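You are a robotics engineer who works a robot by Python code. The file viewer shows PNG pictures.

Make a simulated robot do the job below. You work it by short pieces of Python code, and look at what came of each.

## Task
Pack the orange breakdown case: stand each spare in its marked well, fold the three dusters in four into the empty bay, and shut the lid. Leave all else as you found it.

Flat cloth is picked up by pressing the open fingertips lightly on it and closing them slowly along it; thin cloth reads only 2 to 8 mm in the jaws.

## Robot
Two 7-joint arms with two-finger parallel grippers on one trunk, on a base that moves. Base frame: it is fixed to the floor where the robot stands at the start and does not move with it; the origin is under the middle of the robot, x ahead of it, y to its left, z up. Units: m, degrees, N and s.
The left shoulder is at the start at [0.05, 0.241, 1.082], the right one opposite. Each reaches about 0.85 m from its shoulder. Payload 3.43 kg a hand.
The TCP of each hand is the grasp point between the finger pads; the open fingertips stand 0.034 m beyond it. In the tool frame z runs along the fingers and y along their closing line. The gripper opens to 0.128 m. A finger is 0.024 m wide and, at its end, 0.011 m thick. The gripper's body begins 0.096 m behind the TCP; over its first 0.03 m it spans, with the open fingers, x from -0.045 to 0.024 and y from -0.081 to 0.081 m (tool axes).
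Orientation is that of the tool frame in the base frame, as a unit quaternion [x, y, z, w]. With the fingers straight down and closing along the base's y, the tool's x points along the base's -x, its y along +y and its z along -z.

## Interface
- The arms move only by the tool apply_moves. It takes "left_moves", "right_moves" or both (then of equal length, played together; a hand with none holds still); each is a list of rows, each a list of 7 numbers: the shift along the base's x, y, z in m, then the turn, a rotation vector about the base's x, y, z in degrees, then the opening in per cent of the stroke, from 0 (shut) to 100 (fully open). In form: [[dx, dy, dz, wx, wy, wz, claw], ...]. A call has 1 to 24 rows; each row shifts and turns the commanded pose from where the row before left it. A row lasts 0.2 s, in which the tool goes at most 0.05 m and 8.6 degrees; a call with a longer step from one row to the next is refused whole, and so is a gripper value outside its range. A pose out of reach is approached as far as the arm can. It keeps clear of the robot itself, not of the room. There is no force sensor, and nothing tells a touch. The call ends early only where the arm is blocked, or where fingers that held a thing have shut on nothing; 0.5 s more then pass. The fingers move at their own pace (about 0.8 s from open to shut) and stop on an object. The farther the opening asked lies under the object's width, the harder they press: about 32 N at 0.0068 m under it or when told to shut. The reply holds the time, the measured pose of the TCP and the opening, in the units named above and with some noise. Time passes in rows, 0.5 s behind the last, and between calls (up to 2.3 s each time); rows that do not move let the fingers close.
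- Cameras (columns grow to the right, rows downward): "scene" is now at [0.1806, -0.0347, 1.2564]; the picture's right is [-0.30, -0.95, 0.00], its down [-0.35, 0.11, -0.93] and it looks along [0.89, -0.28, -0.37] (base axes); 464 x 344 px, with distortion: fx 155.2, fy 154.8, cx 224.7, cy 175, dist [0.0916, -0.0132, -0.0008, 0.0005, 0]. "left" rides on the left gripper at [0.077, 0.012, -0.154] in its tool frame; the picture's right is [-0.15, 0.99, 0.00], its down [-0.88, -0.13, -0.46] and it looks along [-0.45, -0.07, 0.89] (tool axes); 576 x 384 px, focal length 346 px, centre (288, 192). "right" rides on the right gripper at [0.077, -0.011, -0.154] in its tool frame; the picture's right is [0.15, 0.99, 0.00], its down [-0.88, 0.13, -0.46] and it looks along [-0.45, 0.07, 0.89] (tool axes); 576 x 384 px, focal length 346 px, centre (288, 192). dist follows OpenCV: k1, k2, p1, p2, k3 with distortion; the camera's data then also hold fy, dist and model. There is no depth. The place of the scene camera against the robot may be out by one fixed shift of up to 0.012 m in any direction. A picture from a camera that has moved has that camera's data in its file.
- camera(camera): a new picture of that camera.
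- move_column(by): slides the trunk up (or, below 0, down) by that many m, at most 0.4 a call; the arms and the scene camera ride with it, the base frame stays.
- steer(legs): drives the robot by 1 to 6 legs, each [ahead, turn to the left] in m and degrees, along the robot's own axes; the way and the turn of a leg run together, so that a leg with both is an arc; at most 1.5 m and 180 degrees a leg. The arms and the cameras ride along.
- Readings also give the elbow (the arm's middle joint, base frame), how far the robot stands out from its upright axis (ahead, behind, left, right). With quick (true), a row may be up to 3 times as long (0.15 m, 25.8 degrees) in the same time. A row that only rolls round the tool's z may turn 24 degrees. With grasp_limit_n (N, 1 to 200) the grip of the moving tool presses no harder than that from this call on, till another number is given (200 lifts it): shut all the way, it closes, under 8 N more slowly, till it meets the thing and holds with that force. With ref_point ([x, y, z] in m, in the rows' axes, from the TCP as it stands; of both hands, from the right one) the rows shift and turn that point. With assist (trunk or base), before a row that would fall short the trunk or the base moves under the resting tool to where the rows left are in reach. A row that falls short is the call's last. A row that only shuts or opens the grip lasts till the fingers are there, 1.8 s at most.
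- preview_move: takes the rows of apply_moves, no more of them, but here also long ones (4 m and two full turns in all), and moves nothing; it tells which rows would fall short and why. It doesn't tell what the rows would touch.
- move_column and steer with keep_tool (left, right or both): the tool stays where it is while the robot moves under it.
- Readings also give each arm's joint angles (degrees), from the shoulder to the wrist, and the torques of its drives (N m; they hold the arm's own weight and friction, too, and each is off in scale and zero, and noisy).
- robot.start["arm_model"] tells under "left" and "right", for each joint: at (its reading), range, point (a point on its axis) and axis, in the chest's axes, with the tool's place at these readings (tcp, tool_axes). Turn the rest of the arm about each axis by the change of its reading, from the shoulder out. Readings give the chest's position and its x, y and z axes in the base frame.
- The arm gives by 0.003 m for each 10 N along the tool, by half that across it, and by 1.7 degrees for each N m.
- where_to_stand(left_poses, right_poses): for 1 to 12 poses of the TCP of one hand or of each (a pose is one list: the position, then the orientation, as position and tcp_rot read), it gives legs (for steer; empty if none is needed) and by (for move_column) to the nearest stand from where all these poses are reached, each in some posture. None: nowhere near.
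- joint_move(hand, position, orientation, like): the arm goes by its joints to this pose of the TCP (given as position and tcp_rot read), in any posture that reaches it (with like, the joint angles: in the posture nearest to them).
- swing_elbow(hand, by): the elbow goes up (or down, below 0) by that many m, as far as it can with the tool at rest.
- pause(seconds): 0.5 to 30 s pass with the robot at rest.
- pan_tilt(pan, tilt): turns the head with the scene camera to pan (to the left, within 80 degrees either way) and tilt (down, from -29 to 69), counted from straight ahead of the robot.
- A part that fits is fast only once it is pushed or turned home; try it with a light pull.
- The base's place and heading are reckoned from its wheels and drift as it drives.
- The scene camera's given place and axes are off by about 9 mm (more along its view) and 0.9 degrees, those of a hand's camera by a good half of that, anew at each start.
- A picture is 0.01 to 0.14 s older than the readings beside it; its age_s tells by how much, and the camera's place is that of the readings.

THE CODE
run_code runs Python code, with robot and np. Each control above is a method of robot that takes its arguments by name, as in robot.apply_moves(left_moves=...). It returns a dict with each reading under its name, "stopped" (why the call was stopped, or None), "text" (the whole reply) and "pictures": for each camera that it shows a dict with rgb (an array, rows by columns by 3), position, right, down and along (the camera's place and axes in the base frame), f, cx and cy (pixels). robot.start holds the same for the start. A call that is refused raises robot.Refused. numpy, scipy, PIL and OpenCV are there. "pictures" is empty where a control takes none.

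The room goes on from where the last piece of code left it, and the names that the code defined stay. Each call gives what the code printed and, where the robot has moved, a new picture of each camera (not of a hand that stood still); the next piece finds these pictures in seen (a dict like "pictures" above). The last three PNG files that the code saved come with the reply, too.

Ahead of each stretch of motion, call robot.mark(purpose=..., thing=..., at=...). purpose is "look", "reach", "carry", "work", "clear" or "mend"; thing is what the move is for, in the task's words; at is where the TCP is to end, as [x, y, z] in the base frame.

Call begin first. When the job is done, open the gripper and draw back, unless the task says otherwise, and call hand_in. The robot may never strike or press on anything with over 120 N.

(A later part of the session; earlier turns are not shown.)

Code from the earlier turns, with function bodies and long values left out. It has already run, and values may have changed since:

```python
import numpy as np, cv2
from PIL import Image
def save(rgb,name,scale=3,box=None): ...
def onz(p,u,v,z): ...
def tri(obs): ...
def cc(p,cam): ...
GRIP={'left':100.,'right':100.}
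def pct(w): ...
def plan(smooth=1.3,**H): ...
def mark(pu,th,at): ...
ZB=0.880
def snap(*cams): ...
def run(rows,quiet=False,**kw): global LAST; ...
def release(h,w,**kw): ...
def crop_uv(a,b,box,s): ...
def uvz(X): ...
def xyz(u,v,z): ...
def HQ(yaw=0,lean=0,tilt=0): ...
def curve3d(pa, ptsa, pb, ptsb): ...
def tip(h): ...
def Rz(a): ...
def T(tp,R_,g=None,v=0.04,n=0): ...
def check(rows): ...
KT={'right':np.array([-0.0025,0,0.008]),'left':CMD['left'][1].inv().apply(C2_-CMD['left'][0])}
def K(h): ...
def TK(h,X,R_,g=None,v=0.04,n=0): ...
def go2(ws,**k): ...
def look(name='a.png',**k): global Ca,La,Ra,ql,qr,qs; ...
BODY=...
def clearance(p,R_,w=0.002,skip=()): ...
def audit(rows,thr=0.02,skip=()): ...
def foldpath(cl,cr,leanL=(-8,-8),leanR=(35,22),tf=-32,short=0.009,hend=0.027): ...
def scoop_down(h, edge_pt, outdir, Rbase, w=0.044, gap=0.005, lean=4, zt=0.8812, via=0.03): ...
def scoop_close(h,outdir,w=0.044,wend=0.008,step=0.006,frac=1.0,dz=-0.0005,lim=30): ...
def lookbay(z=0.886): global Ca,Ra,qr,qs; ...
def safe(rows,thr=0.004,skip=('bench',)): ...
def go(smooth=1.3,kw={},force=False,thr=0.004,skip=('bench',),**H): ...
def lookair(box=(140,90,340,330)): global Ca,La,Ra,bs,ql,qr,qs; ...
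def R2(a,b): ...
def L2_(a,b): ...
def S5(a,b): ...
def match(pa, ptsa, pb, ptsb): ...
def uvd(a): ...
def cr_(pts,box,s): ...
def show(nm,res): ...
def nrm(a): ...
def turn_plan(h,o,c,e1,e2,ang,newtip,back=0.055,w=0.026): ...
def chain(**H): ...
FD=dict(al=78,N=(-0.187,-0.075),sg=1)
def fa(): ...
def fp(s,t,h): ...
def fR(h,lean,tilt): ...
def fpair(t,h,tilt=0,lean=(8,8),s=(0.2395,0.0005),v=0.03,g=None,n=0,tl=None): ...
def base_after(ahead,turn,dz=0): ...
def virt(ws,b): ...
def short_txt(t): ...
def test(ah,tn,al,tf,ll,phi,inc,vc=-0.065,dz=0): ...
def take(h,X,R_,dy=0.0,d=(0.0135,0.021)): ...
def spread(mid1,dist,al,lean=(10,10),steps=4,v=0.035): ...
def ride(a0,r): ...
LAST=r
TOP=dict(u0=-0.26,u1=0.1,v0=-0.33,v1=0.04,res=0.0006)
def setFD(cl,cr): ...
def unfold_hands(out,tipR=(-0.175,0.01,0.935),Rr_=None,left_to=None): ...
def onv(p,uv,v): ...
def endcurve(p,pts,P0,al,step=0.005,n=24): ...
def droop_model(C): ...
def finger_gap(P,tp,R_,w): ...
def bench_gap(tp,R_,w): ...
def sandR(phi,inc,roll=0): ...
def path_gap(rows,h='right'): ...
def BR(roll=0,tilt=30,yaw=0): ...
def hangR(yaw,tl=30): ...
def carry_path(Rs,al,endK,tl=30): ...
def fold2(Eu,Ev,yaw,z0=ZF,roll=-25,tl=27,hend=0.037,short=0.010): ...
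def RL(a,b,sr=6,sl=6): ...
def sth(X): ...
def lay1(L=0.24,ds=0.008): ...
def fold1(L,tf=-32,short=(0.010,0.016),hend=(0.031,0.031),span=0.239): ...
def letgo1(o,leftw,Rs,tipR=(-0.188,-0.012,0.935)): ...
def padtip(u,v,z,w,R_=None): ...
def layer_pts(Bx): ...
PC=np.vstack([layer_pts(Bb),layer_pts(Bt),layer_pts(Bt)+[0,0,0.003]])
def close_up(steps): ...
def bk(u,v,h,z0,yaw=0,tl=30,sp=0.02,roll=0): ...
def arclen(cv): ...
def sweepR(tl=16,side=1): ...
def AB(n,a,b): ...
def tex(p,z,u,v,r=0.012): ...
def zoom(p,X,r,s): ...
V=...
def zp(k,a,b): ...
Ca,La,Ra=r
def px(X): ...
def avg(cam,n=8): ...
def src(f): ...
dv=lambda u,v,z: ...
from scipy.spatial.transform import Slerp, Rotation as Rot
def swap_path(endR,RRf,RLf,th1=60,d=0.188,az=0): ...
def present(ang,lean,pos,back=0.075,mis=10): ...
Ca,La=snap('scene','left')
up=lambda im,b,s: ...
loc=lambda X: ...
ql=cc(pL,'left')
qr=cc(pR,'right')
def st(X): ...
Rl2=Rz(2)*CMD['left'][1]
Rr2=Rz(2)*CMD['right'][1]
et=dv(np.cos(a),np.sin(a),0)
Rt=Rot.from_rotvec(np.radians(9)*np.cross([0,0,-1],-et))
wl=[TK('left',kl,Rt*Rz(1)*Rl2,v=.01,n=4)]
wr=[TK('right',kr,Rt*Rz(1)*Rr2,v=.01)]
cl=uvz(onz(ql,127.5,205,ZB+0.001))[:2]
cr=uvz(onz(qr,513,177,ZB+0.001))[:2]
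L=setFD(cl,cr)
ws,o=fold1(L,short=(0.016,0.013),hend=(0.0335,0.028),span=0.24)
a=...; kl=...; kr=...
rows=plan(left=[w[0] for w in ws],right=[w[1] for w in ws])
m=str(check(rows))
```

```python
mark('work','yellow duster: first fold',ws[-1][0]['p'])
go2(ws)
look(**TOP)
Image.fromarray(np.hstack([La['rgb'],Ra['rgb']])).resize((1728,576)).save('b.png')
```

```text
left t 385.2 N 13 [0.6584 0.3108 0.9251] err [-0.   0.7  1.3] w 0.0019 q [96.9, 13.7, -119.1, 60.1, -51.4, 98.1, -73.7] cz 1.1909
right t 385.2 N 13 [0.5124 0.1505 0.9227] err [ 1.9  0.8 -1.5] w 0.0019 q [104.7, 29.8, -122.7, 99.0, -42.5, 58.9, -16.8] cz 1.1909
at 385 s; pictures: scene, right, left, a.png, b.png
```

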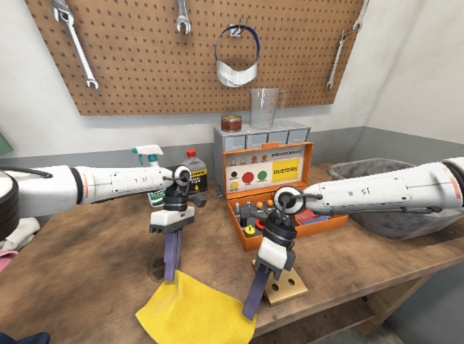

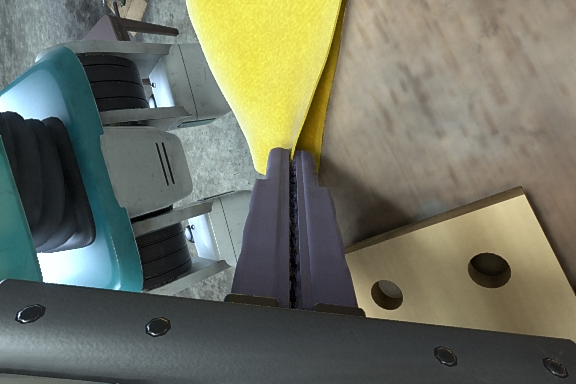

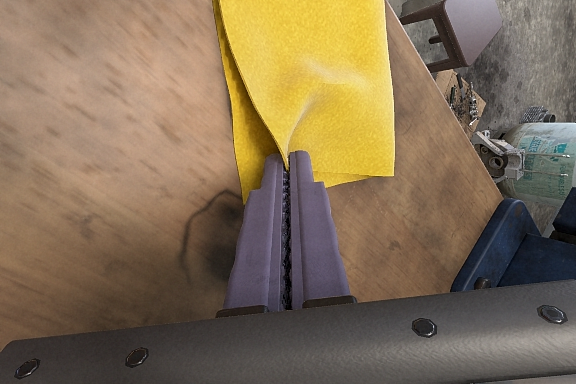

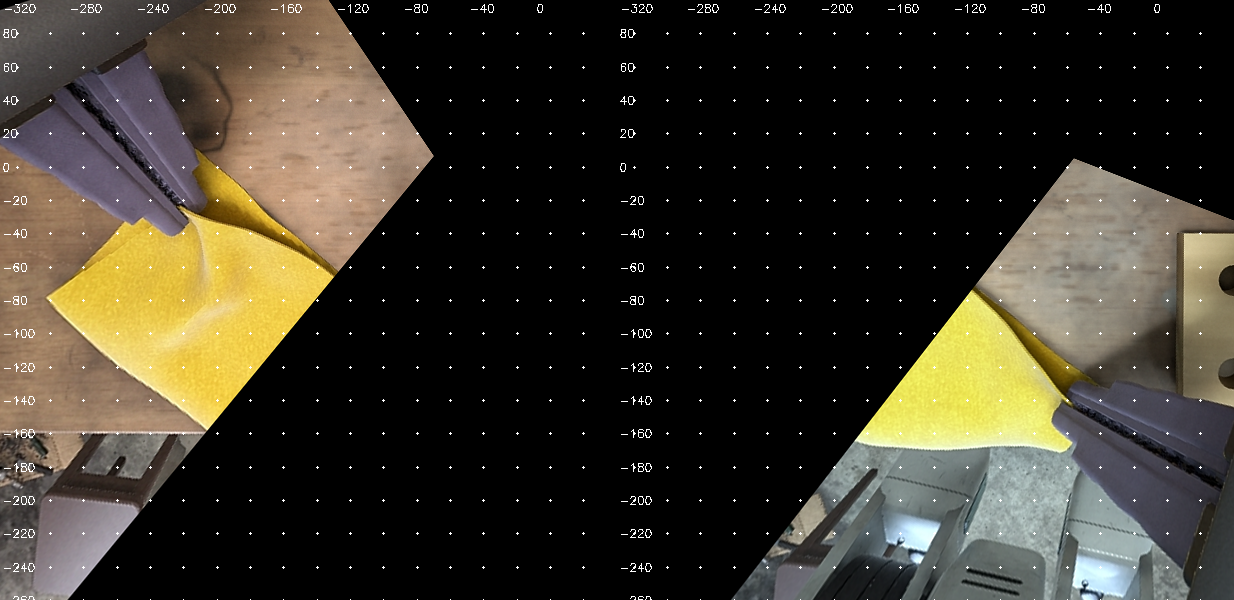

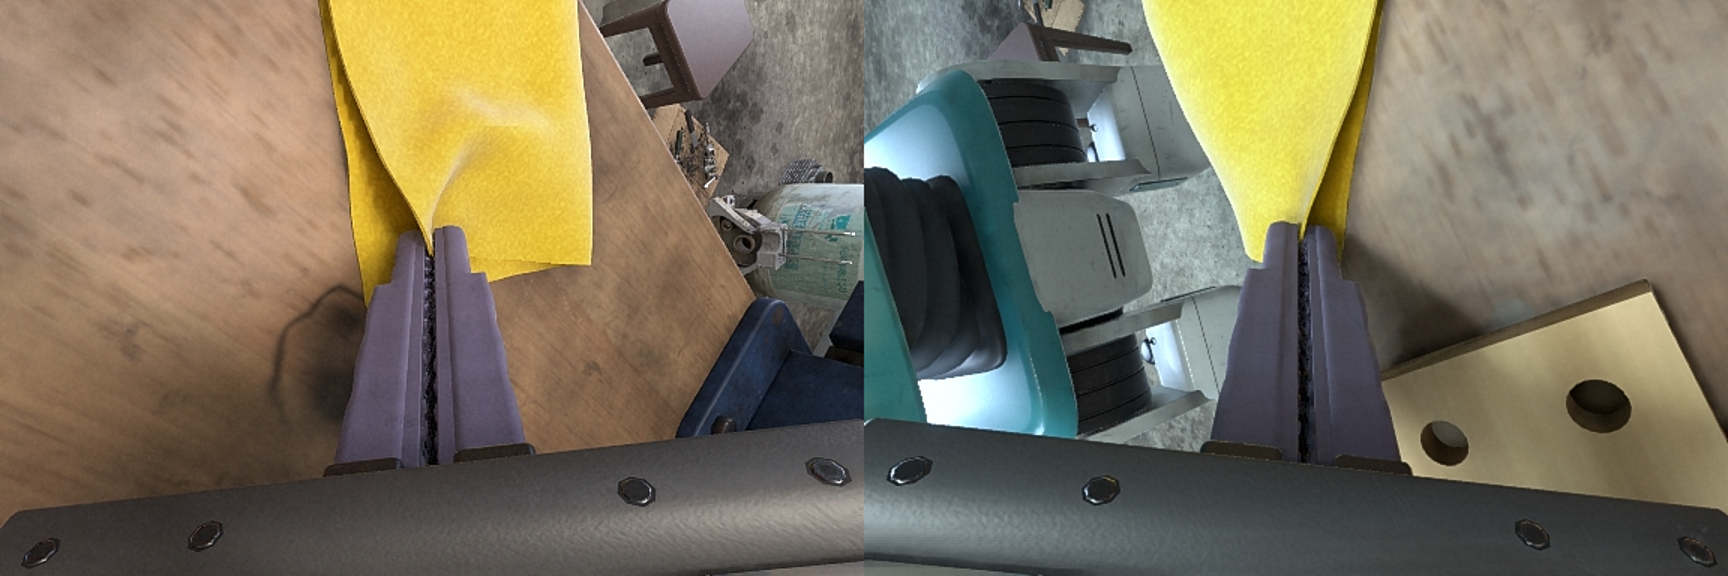

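```python
Rs=sandR(73,21,-4)
lw=[T(xyz(0.02,-0.25,0.985),Rz(-25)*HQ(90,-10),v=.03),T(xyz(0.0,-0.36,1.10),HQ(90,-10),v=.035)]
wl,wr=letgo1(o,lw,Rs)
for w in wl+wr: print(np.round(uvz(w['p']+w['R'].apply([0,0,.034])),3),np.round(uvd(w['R'].apply([0,0,1])),2),w['g'])
g0=dict(GRIP); GRIP['left']=GRIP['right']=pct(0.015)
rows=plan(left=wl,right=wr); print(check(rows)); audit(rows,thr=0.04)
GRIP.update(g0)
print(type(rows),list(rows.keys()),np.round(rows['right'][:3],4))
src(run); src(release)
```

```text
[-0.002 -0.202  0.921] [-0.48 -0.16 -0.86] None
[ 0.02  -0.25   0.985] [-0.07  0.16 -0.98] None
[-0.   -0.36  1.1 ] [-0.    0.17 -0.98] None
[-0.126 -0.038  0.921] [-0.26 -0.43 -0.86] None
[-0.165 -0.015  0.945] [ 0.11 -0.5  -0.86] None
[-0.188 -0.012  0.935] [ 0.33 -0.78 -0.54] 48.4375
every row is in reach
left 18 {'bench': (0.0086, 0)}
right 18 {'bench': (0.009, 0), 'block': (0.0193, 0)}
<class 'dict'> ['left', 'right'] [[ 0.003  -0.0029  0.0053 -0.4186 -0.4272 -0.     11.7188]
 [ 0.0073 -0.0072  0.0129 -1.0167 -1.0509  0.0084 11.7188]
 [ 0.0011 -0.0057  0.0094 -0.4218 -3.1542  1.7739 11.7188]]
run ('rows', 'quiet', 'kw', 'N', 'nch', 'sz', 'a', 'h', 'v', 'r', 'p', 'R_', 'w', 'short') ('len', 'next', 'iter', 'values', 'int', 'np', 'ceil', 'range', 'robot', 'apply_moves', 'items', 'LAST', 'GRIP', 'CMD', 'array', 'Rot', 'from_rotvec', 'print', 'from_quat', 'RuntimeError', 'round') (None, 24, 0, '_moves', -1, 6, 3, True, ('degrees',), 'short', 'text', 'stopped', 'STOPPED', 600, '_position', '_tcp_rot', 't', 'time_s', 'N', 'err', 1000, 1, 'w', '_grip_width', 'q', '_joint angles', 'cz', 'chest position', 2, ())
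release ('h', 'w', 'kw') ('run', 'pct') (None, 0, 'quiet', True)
at 385 s; pictures: scene
```

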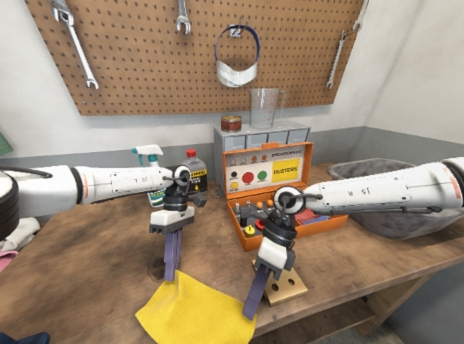

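```python
mark('clear','yellow duster',wl[-1]['p'])
run({'left':[[0,0,0,0,0,0,pct(0.015)]],'right':[[0,0,0,0,0,0,pct(0.015)]]},quiet=True)
go(left=wl,right=wr)
Ra,Ca=snap('right','scene'); qr=cc(Ra,'right'); qs=cc(Ca,'scene'); V['Y1']=qr
save(Ra['rgb'],'a.png',2); save(Ca['rgb'],'b.png',5,(110,230,310,344))
```

```text
left t 390.4 N 18 [0.6762 0.4652 1.1357] err [0.5 0.3 2.2] w 0.0149 q [138.3, 60.7, -118.6, 103.0, -59.0, 91.1, -37.9] cz 1.1919
right t 390.4 N 18 [0.4426 0.1063 0.9525] err [ 2.4  0.4 -0.7] w 0.0624 q [92.6, 81.7, -120.3, 135.5, -57.9, 24.1, -134.5] cz 1.1919
at 390 s; pictures: scene, right, left, a.png, b.png
```

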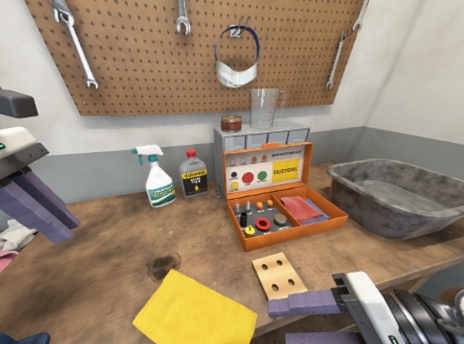

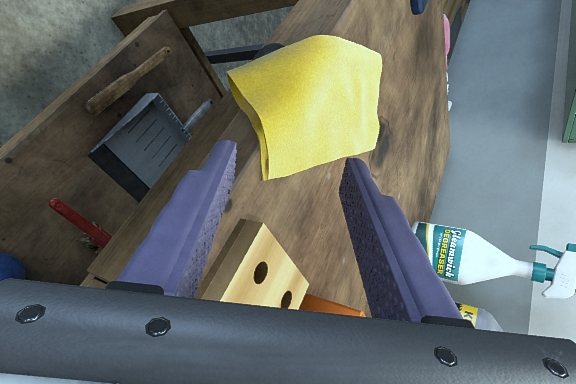

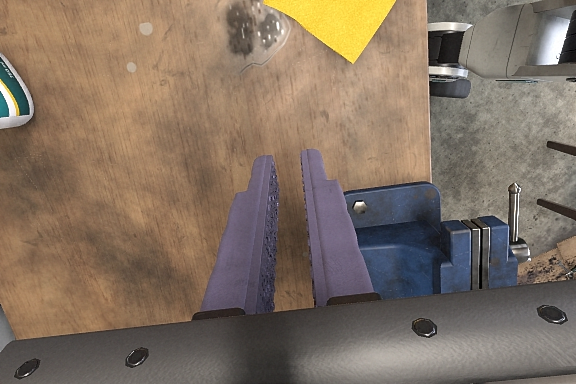

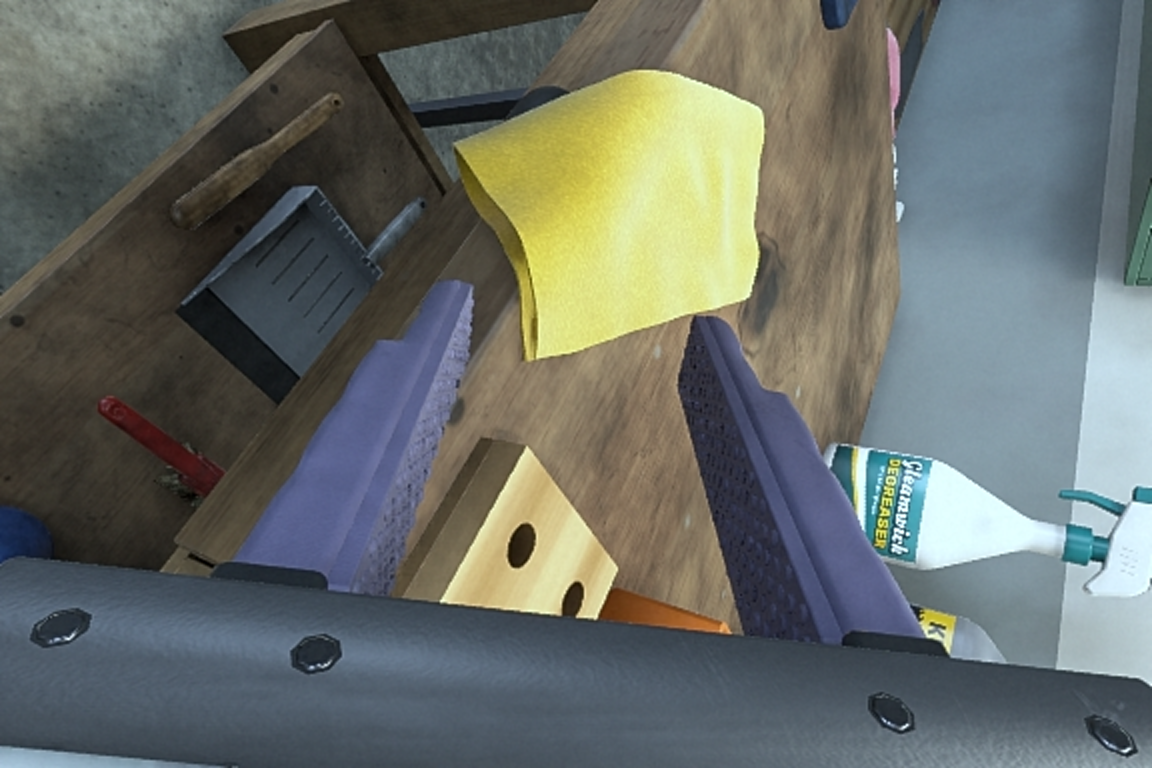

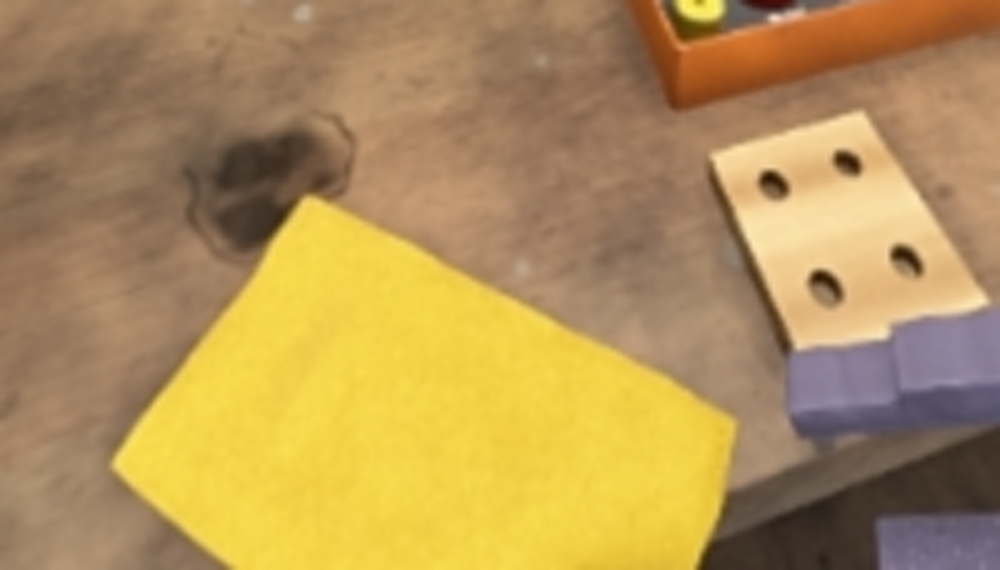

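```python
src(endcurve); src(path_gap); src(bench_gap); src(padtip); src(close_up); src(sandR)
bY=(215,55,295,195); save(Ra['rgb'],'a.png',8,bY)
P0=onz(qr,537/2,358/2,ZB+0.004); print(np.round(uvz(P0),4), np.round(uvz(onz(qr,527/2,360/2,ZB+0.001)),4))
print(np.round(uvz(onz(qs,*crop_uv(737,422,(110,230,310,344),5),ZB+0.004)),4))
```

```text
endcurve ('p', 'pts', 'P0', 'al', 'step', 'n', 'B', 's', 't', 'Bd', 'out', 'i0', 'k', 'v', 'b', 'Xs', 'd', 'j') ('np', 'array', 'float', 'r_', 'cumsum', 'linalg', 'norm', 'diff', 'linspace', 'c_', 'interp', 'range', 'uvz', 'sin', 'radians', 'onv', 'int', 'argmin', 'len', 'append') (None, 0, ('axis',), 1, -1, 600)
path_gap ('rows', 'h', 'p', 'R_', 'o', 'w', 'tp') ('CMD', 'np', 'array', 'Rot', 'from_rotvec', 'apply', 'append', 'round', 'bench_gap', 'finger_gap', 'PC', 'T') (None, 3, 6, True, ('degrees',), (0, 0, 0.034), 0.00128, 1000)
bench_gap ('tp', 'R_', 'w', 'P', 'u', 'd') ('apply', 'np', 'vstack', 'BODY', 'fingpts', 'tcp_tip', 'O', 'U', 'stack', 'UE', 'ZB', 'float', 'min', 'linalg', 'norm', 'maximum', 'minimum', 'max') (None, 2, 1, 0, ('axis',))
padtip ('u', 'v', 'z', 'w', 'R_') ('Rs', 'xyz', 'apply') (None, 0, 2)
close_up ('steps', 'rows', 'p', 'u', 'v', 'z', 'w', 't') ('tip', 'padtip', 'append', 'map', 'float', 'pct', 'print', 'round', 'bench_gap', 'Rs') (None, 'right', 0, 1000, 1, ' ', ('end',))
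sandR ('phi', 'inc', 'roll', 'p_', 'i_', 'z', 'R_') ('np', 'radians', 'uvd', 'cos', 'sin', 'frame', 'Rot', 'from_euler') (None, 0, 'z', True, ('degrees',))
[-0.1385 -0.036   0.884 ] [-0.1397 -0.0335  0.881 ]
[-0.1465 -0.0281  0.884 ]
at 390 s; pictures: a.png
```

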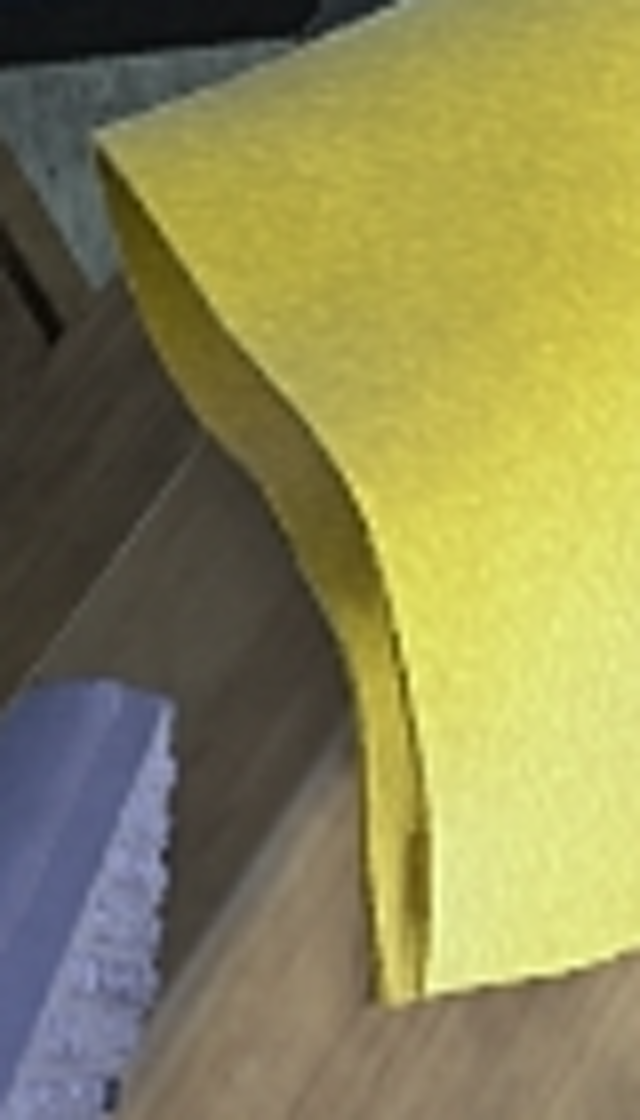

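```python
Pu,res=tri([(qr,*crop_uv(425,995,bY,8)),(qs,*crop_uv(737,422,(110,230,310,344),5))]); print(np.round(uvz(Pu),4),res)
up1=cr_([(425,995),(432,900),(430,820),(415,720),(395,630),(375,540),(345,470),(290,400),(225,325),(160,225),(97,135)],bY,8)
lo1=cr_([(385,1003),(372,920),(360,800),(357,700),(340,640),(300,560),(255,480),(200,425),(160,355),(125,270),(100,180),(97,135)],bY,8)
Pl=onz(qr,*crop_uv(385,1003,bY,8),ZB+0.001); print(np.round(uvz(Pl),4))
for nm,pts,P in (('up',up1,Pu),('lo',lo1,Pl)):
    try:
        c=endcurve(qr,pts,P,FD['al'],step=0.01,n=12); print(nm); print(np.round([uvz(x) for x in c],4))
    except Exception as e: print(nm,e)
Rs=sandR(73,22,-9); print(np.round([uvd(Rs.apply(e)) for e in np.eye(3)],3))
```

```text
[-0.1483 -0.0295  0.8915] [0.0006093428738892218, 0.0006093428738891865]
[-0.1405 -0.0329  0.881 ]
up
[[-0.1483 -0.0295  0.8915]
 [-0.1562 -0.0358  0.893 ]
 [-0.1641 -0.0421  0.8925]
 [-0.1716 -0.0483  0.8905]
 [-0.1792 -0.0546  0.888 ]
 [-0.1852 -0.0609  0.8829]
 [-0.1843 -0.0671  0.8752]
 [-0.183  -0.0734  0.8675]
 [-0.1805 -0.0797  0.8599]
 [-0.178  -0.0859  0.8523]
 [-0.1755 -0.0922  0.8448]
 [-0.1765 -0.0985  0.837 ]
 [-0.1786 -0.1047  0.8295]]
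lo
[[-0.1405 -0.0329  0.881 ]
 [-0.1483 -0.0391  0.8796]
 [-0.1563 -0.0454  0.8789]
 [-0.1641 -0.0517  0.8789]
 [-0.1704 -0.0579  0.8743]
 [-0.1746 -0.0642  0.8676]
 [-0.1762 -0.0705  0.8599]
 [-0.1729 -0.0767  0.8519]
 [-0.1695 -0.083   0.8439]
 [-0.1697 -0.0893  0.8359]
 [-0.1739 -0.0955  0.8293]
 [-0.1801 -0.1018  0.8245]
 [-0.1875 -0.1081  0.8218]]
[[-0.962 -0.233 -0.145]
 [-0.041 -0.4    0.916]
 [ 0.271 -0.887 -0.375]]
at 390 s; pictures: none, as the robot has not moved
```

```python
zs=Rs.apply([0,0,1]); ts=xyz(-0.182,-0.092,0.860)
w=[T(ts-0.06*zs,Rs,g=pct(0.074),v=.02)]
rows=plan(right=w); m=str(check(rows)); print(m); audit(rows,thr=0.03)
if 'every row' in m:
    mark('reach','yellow duster: end of the folded strip',w[-1]['p'])
    go(right=w)
    Ra,Ca=snap('right','scene'); qr=cc(Ra,'right'); qs=cc(Ca,'scene'); V['Y2']=qr
    save(Ra['rgb'],'a.png',2); bZ=(220,20,380,230); save(Ra['rgb'],'b.png',6,bZ)
```

```text
every row is in reach
right 6 {'bench': (-0.0441, 5)}
right t 392.6 N 6 [0.4361 0.1298 0.8941] err [ 1.7  0.2 -1.1] w 0.0743 q [-9.4, 54.3, -18.5, 123.2, -72.0, 52.1, -172.4] cz 1.1917
at 393 s; pictures: scene, right, a.png, b.png
```

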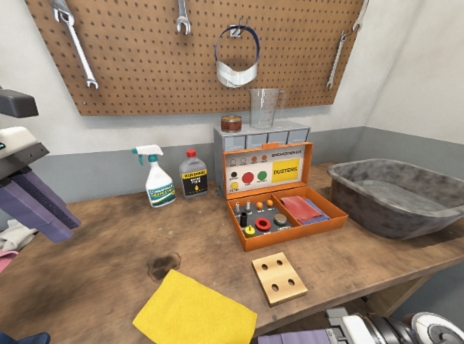

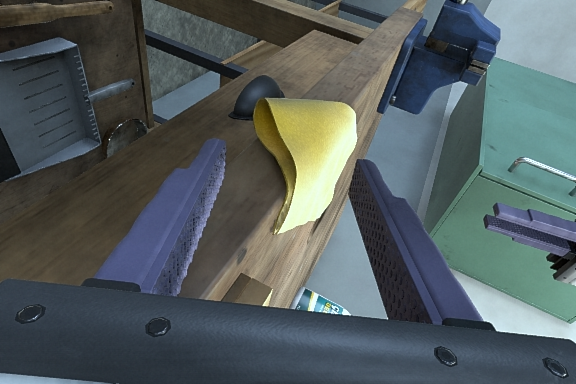

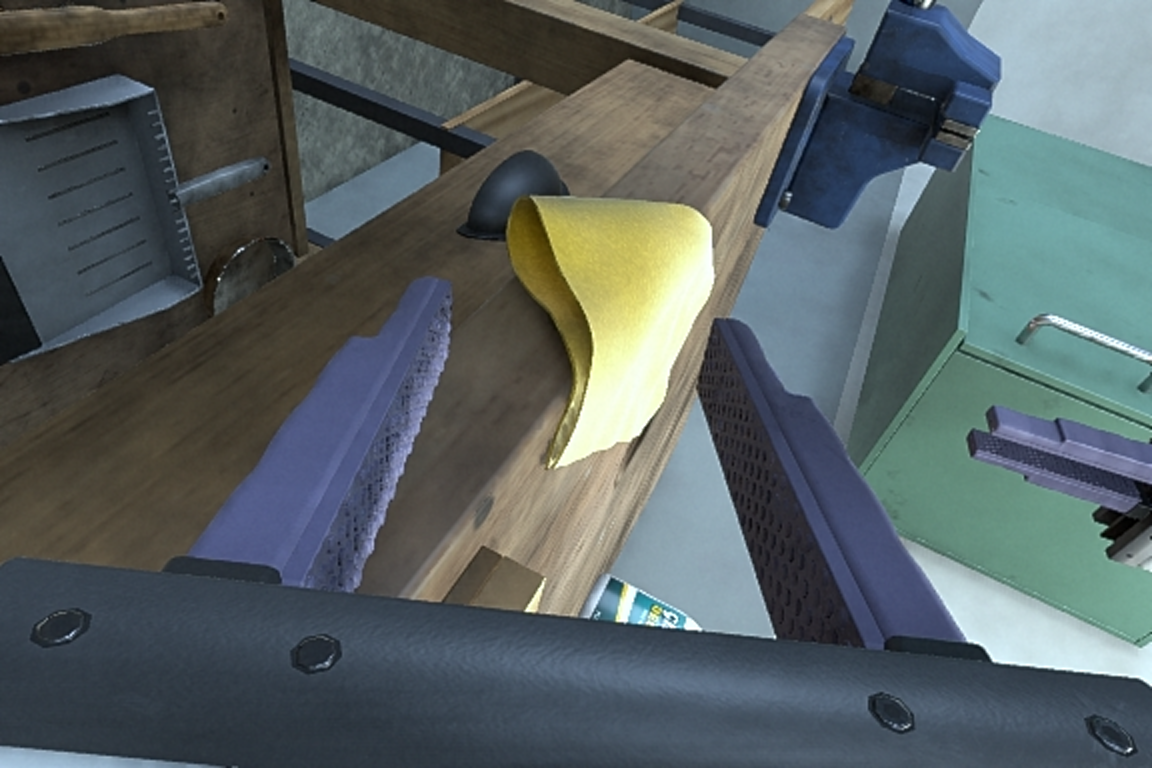

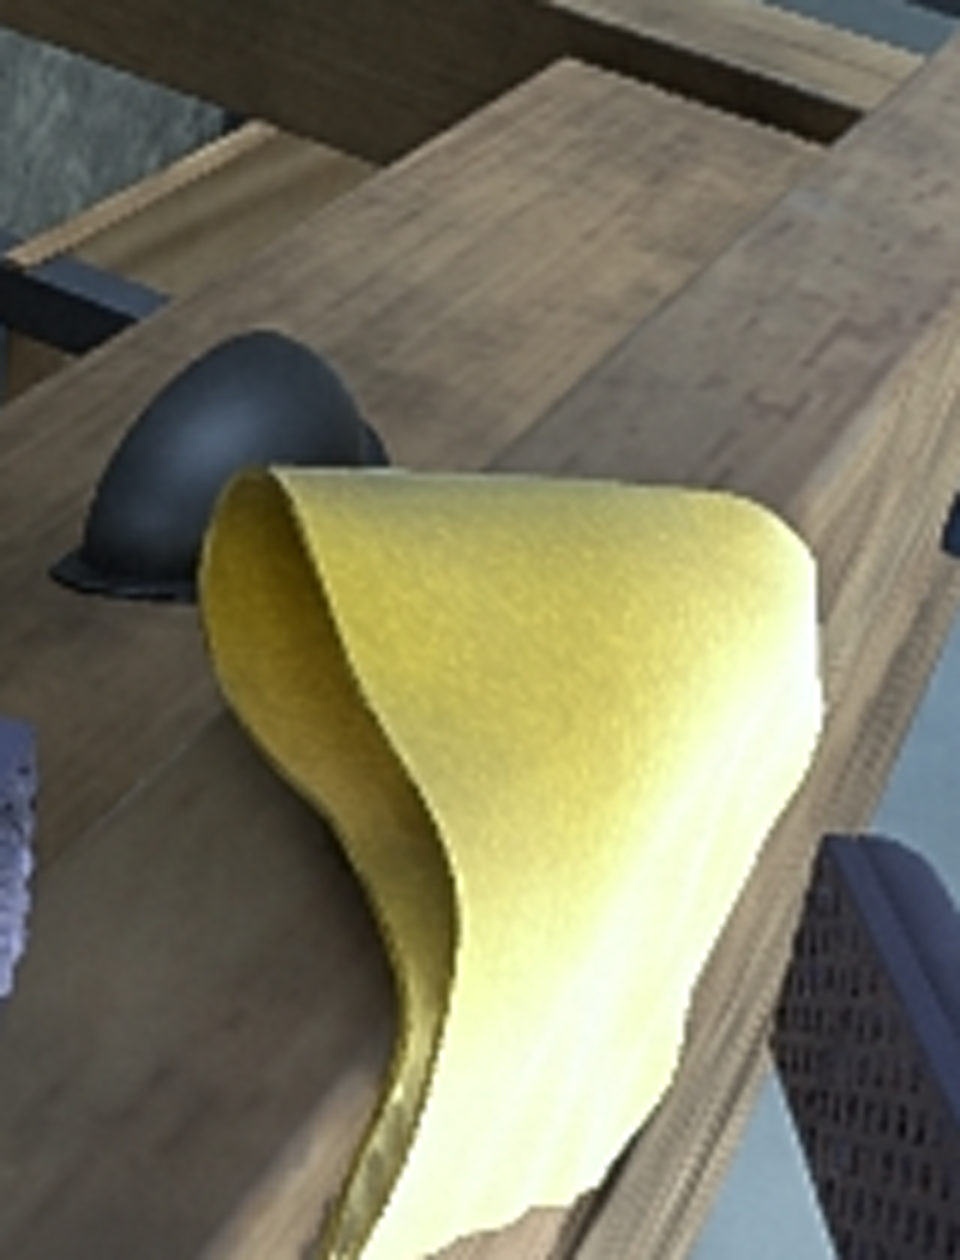

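```python
up2=[(276.5,233.5)]+cr_([(365,1255),(400,1190),(430,1100),(450,1000),(460,920),(450,850),(420,790),(375,710),(340,620),(315,540),(290,485),(270,467)],bZ,6)
lo2=[(274,233.5)]+cr_([(325,1255),(355,1180),(385,1100),(403,1040),(398,980),(375,910),(340,840),(300,795),(250,745),(215,680),(200,590),(212,520),(240,472),(270,467)],bZ,6)
CU=curve3d(V['Y1'],up1,V['Y2'],up2); CL=curve3d(V['Y1'],lo1,V['Y2'],lo2)
for C in (CU,CL):
    P=np.array([uvz(c[0]) for c in C]); s=np.r_[0,np.cumsum(np.linalg.norm(np.diff(P,axis=0),axis=1))]
    print(np.round(np.c_[P,s,[c[1] for c in C]],4))
print(LAST['right_elbow'],np.round(uvz(np.array(LAST['right_elbow'])),3)); print(PC.shape if hasattr(PC,'shape') else PC); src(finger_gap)
```

```text
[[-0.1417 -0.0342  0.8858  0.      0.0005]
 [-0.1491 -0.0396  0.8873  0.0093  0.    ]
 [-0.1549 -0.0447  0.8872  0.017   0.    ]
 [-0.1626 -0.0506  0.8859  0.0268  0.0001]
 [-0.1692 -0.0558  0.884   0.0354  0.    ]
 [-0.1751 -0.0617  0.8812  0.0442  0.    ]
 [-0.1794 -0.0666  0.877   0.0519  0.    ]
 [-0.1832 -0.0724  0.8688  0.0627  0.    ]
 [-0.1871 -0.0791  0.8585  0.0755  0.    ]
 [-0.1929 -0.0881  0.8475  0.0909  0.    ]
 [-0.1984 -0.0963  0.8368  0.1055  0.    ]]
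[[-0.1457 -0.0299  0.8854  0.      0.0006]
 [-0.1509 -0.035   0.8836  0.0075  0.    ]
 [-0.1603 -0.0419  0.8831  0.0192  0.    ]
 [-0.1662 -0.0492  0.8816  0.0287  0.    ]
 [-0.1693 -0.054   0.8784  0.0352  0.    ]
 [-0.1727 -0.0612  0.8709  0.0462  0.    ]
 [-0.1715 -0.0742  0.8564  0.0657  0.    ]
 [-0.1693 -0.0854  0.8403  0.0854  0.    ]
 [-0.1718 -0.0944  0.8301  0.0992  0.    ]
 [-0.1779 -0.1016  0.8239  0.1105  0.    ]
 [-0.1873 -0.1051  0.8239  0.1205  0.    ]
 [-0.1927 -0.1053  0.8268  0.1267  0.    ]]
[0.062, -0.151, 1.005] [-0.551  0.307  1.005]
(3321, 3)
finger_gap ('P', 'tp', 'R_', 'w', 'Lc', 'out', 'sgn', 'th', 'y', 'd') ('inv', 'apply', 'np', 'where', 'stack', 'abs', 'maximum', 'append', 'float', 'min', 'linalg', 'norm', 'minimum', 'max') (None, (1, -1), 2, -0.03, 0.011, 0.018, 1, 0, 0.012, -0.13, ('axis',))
at 393 s; pictures: none, as the robot has not moved
```

```python
def sheet(C):
    P=np.array([uvz(c[0]) for c in C]); s=np.r_[0,np.cumsum(np.linalg.norm(np.diff(P,axis=0),axis=1))]
    t=np.arange(0,s[-1],0.002); Q=np.c_[[np.interp(t,s,P[:,i]) for i in range(3)]].T
    out=[]
    for q,tt in zip(Q,t):
        ln=min(0.15,max(0.0,(0.12-tt))/np.sin(np.radians(FD['al']))+0.002)
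        for k in np.arange(0,ln,0.003): out.append(xyz(q[0],q[1]-k,q[2]))
    return np.array(out)
PC=np.vstack([sheet(CU),sheet(CL)]); print(PC.shape)
w0=0.086
P0=(-0.1775,-0.096,0.824)
mid=padtip(-0.189,-0.058,0.829,w0)
wA=[T(mid,Rs,g=pct(w0),v=.02),T(padtip(*P0,w0),Rs,v=.012)]
rows=plan(right=wA,smooth=1.0); print(check(rows)); print(path_gap(rows['right']))
wB=[T(padtip(-0.1785,-0.096,0.836,w0),Rs,v=.007),T(padtip(-0.190,-0.097,0.843,w0),Rs,v=.007),T(padtip(-0.201,-0.098,0.857,0.078),Rs,g=pct(0.078),v=.009),T(padtip(-0.206,-0.098,0.872,0.06),Rs,g=pct(0.06),v=.009),T(padtip(-0.204,-0.097,0.880,0.05),Rs,g=pct(0.05),v=.009)]
print(chain(right=wA+wB))
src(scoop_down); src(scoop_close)
```

```text
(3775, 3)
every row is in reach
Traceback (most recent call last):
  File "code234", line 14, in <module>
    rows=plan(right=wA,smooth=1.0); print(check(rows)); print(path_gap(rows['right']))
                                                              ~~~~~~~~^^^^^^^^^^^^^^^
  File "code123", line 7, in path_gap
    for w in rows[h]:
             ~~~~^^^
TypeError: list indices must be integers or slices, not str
at 393 s; pictures: scene
```

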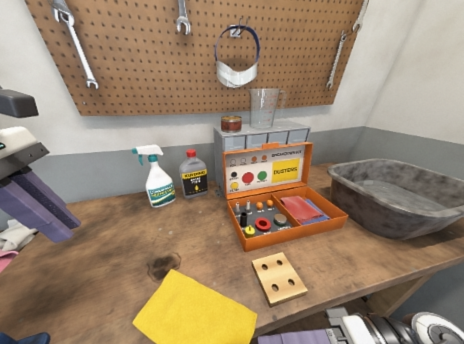

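```python
print(path_gap(rows))
wB=[T(padtip(-0.1785,-0.096,0.836,w0),Rs,v=.007),T(padtip(-0.190,-0.097,0.843,w0),Rs,v=.007),T(padtip(-0.201,-0.098,0.857,0.078),Rs,g=pct(0.078),v=.009),T(padtip(-0.206,-0.098,0.872,0.06),Rs,g=pct(0.06),v=.009),T(padtip(-0.204,-0.097,0.880,0.05),Rs,g=pct(0.05),v=.009)]
rows2=plan(right=wA+wB,smooth=0.8); print(len(rows2['right']))
print(path_gap(rows2))
print(chain(right=wA+wB))
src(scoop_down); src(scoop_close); print(np.round(BODY,3) if len(BODY)<20 else BODY.shape)
```

```text
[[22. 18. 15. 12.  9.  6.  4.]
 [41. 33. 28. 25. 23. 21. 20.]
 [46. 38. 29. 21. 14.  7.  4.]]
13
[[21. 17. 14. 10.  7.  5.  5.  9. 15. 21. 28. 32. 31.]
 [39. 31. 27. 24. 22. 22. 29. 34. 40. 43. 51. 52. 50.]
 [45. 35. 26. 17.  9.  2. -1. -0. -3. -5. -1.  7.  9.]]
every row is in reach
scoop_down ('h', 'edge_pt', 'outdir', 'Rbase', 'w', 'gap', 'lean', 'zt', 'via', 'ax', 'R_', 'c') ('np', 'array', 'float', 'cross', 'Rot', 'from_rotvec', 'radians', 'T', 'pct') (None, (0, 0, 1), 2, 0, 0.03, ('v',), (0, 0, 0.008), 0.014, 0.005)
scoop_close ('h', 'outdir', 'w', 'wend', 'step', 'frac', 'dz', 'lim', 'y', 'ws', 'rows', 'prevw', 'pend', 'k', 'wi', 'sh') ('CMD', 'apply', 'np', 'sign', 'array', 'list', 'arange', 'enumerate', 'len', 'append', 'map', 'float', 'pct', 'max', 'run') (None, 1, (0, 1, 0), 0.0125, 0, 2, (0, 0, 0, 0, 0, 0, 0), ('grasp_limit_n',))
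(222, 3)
at 393 s; pictures: scene
```

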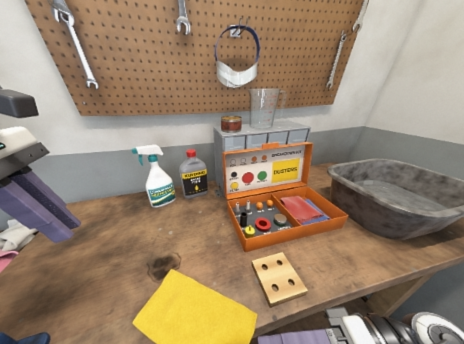

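```python
w0=0.074
wA=[T(padtip(-0.189,-0.058,0.829,w0),Rs,v=.02),T(padtip(*P0,w0),Rs,v=.012)]
rows=plan(right=wA,smooth=1.0); m=str(check(rows)); print(m); g=path_gap(rows); print(g)
if 'every row' in m and g.min()>=3:
    mark('reach','yellow duster: end of the folded strip',wA[-1]['p'])
    run(rows)
    Ra,=snap('right'); qr=cc(Ra,'right'); V['Y3']=qr
    save(Ra['rgb'],'a.png',4,(160,30,420,290))
```

```text
every row is in reach
[[22. 19. 15. 12.  9.  6.  4.]
 [34. 25. 18. 15. 12. 10.  9.]
 [42. 36. 29. 21. 14.  7.  4.]]
right t 394.4 N 7 [0.4626 0.2002 0.8695] err [ 2.1  0.9 -1.1] w 0.0743 q [-0.7, 43.2, -32.5, 121.3, -88.7, 48.4, -162.5] cz 1.1916
at 394 s; pictures: scene, right, a.png
```

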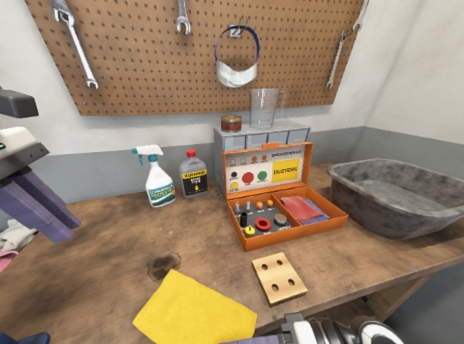

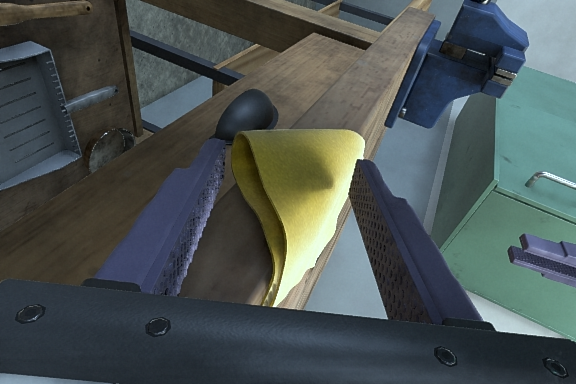

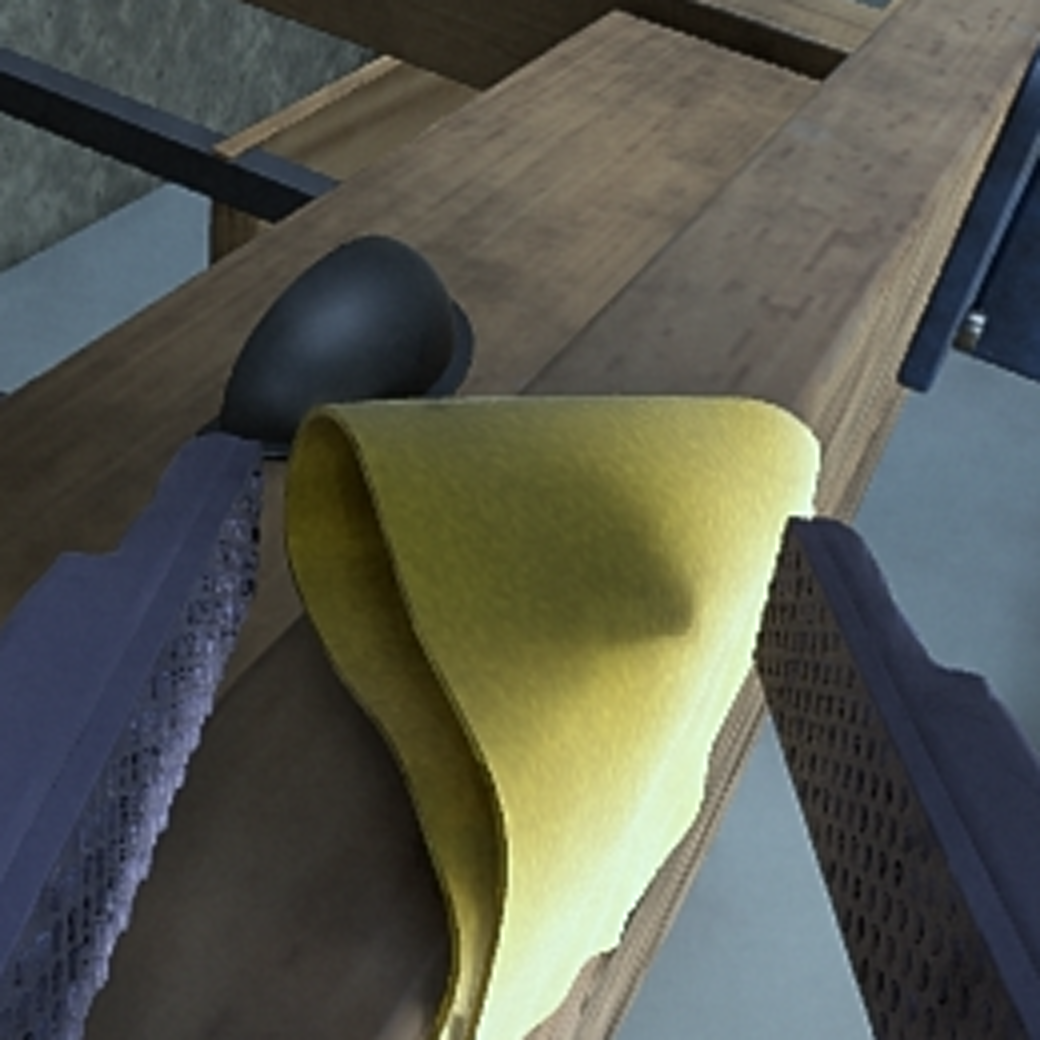

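```python
wB=[T(padtip(-0.1785,-0.097,0.837,w0),Rs,v=.007),T(padtip(-0.190,-0.098,0.844,w0),Rs,v=.007),T(padtip(-0.201,-0.099,0.858,w0),Rs,v=.008),T(padtip(-0.205,-0.099,0.872,0.06),Rs,g=pct(0.06),v=.008),T(padtip(-0.203,-0.098,0.880,0.05),Rs,g=pct(0.05),v=.008)]
rows=plan(right=wB,smooth=0.6); m=str(check(rows)); print(m); print(path_gap(rows))
if 'every row' in m:
    mark('work','yellow duster: lift the strip end',wB[-1]['p'])
    run(rows)
    Ra,Ca=snap('right','scene'); qr=cc(Ra,'right'); qs=cc(Ca,'scene'); V['Y4']=qr
    save(Ra['rgb'],'a.png',4,(160,30,420,290)); save(Ca['rgb'],'b.png',6,(170,260,330,344))
```

```text
every row is in reach
[[ 5.  5.  9. 15. 20. 24. 29. 31. 30.]
 [14. 20. 25. 30. 36. 43. 51. 51. 50.]
 [ 0. -3. -0. -3. -5. -4. -0.  7.  8.]]
right t 396.6 N 9 [0.4373 0.1995 0.9148] err [ 1.9  0.5 -0.8] w 0.0504 q [-3.1, 49.3, -29.0, 131.8, -89.6, 47.1, -154.4] cz 1.1916
at 397 s; pictures: scene, right, a.png, b.png
```

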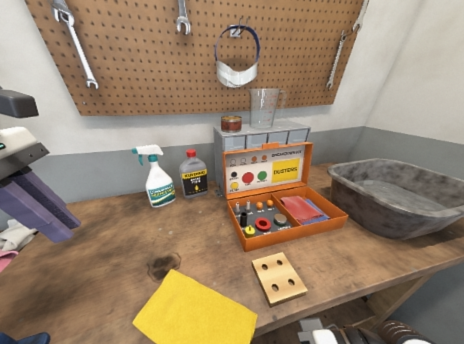

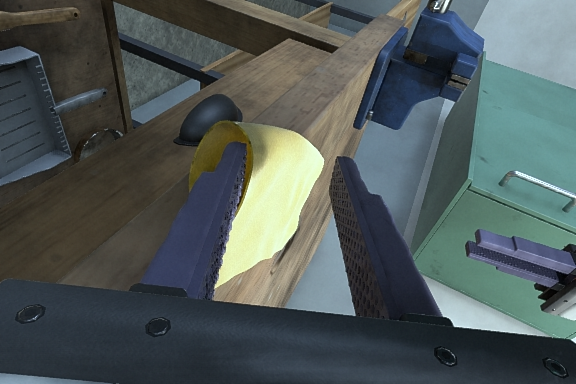

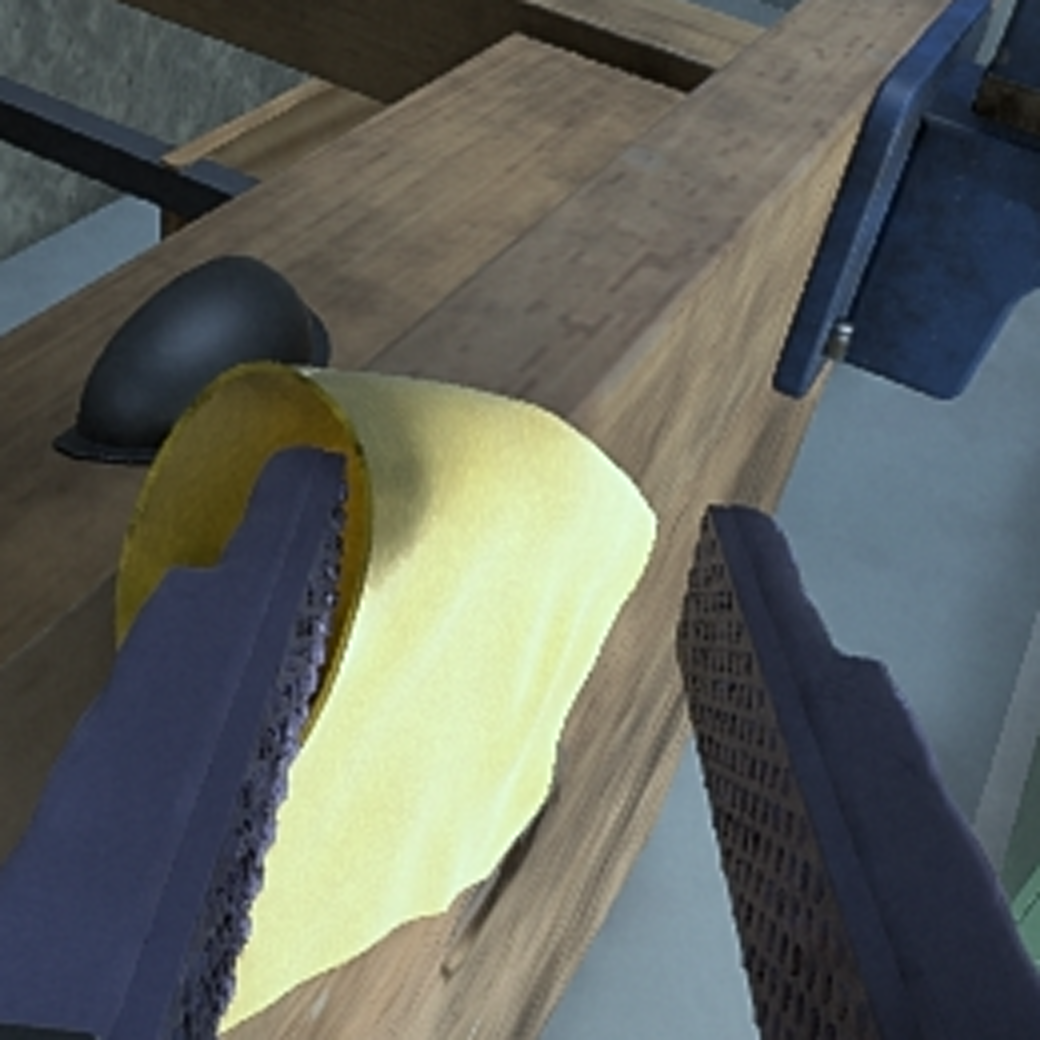

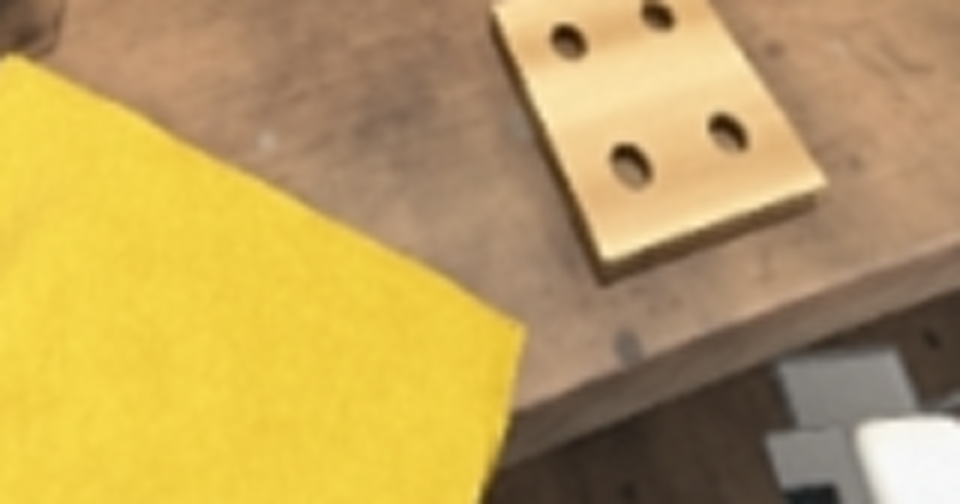

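```python
w0=0.08
wC=[T(padtip(-0.203,-0.085,0.872,0.06),Rs,g=pct(0.06),v=.01),T(padtip(-0.203,-0.052,0.850,w0),Rs,g=pct(w0),v=.016)]
rows=plan(right=wC,smooth=0.8); m=str(check(rows)); print(m); print(path_gap(rows))
if 'every row' in m:
    mark('mend','yellow duster: draw the finger out from between the layers',wC[-1]['p'])
    run(rows)
```

```text
every row is in reach
[[30. 30. 30. 30.]
 [52. 49. 51. 48.]
 [ 6.  7. 21. 29.]]
right t 397.8 N 4 [0.4322 0.1597 0.8984] err [ 1.4  0.5 -1. ] w 0.0804 q [-8.1, 53.4, -22.9, 127.2, -78.1, 48.4, -166.8] cz 1.1916
at 398 s; pictures: scene, right
```

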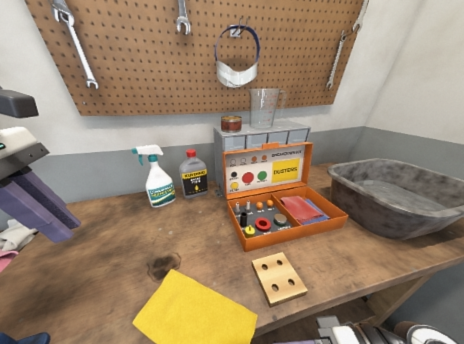

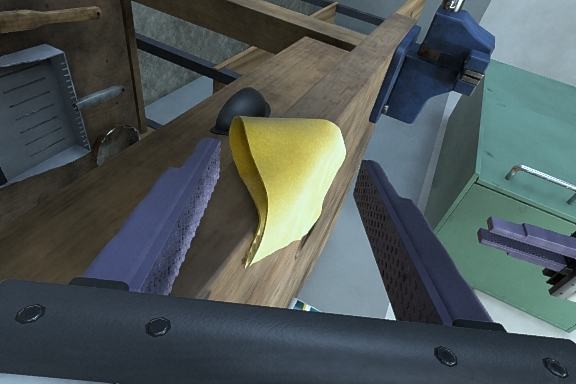

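```python
Ra,Ca=snap('right','scene'); qr=cc(Ra,'right'); qs=cc(Ca,'scene'); V['Y5']=qr
b5=(210,60,380,270); save(Ra['rgb'],'a.png',6,b5); save(Ca['rgb'],'b.png',5,(110,230,310,344))
```

```text
at 398 s; pictures: a.png, b.png
```

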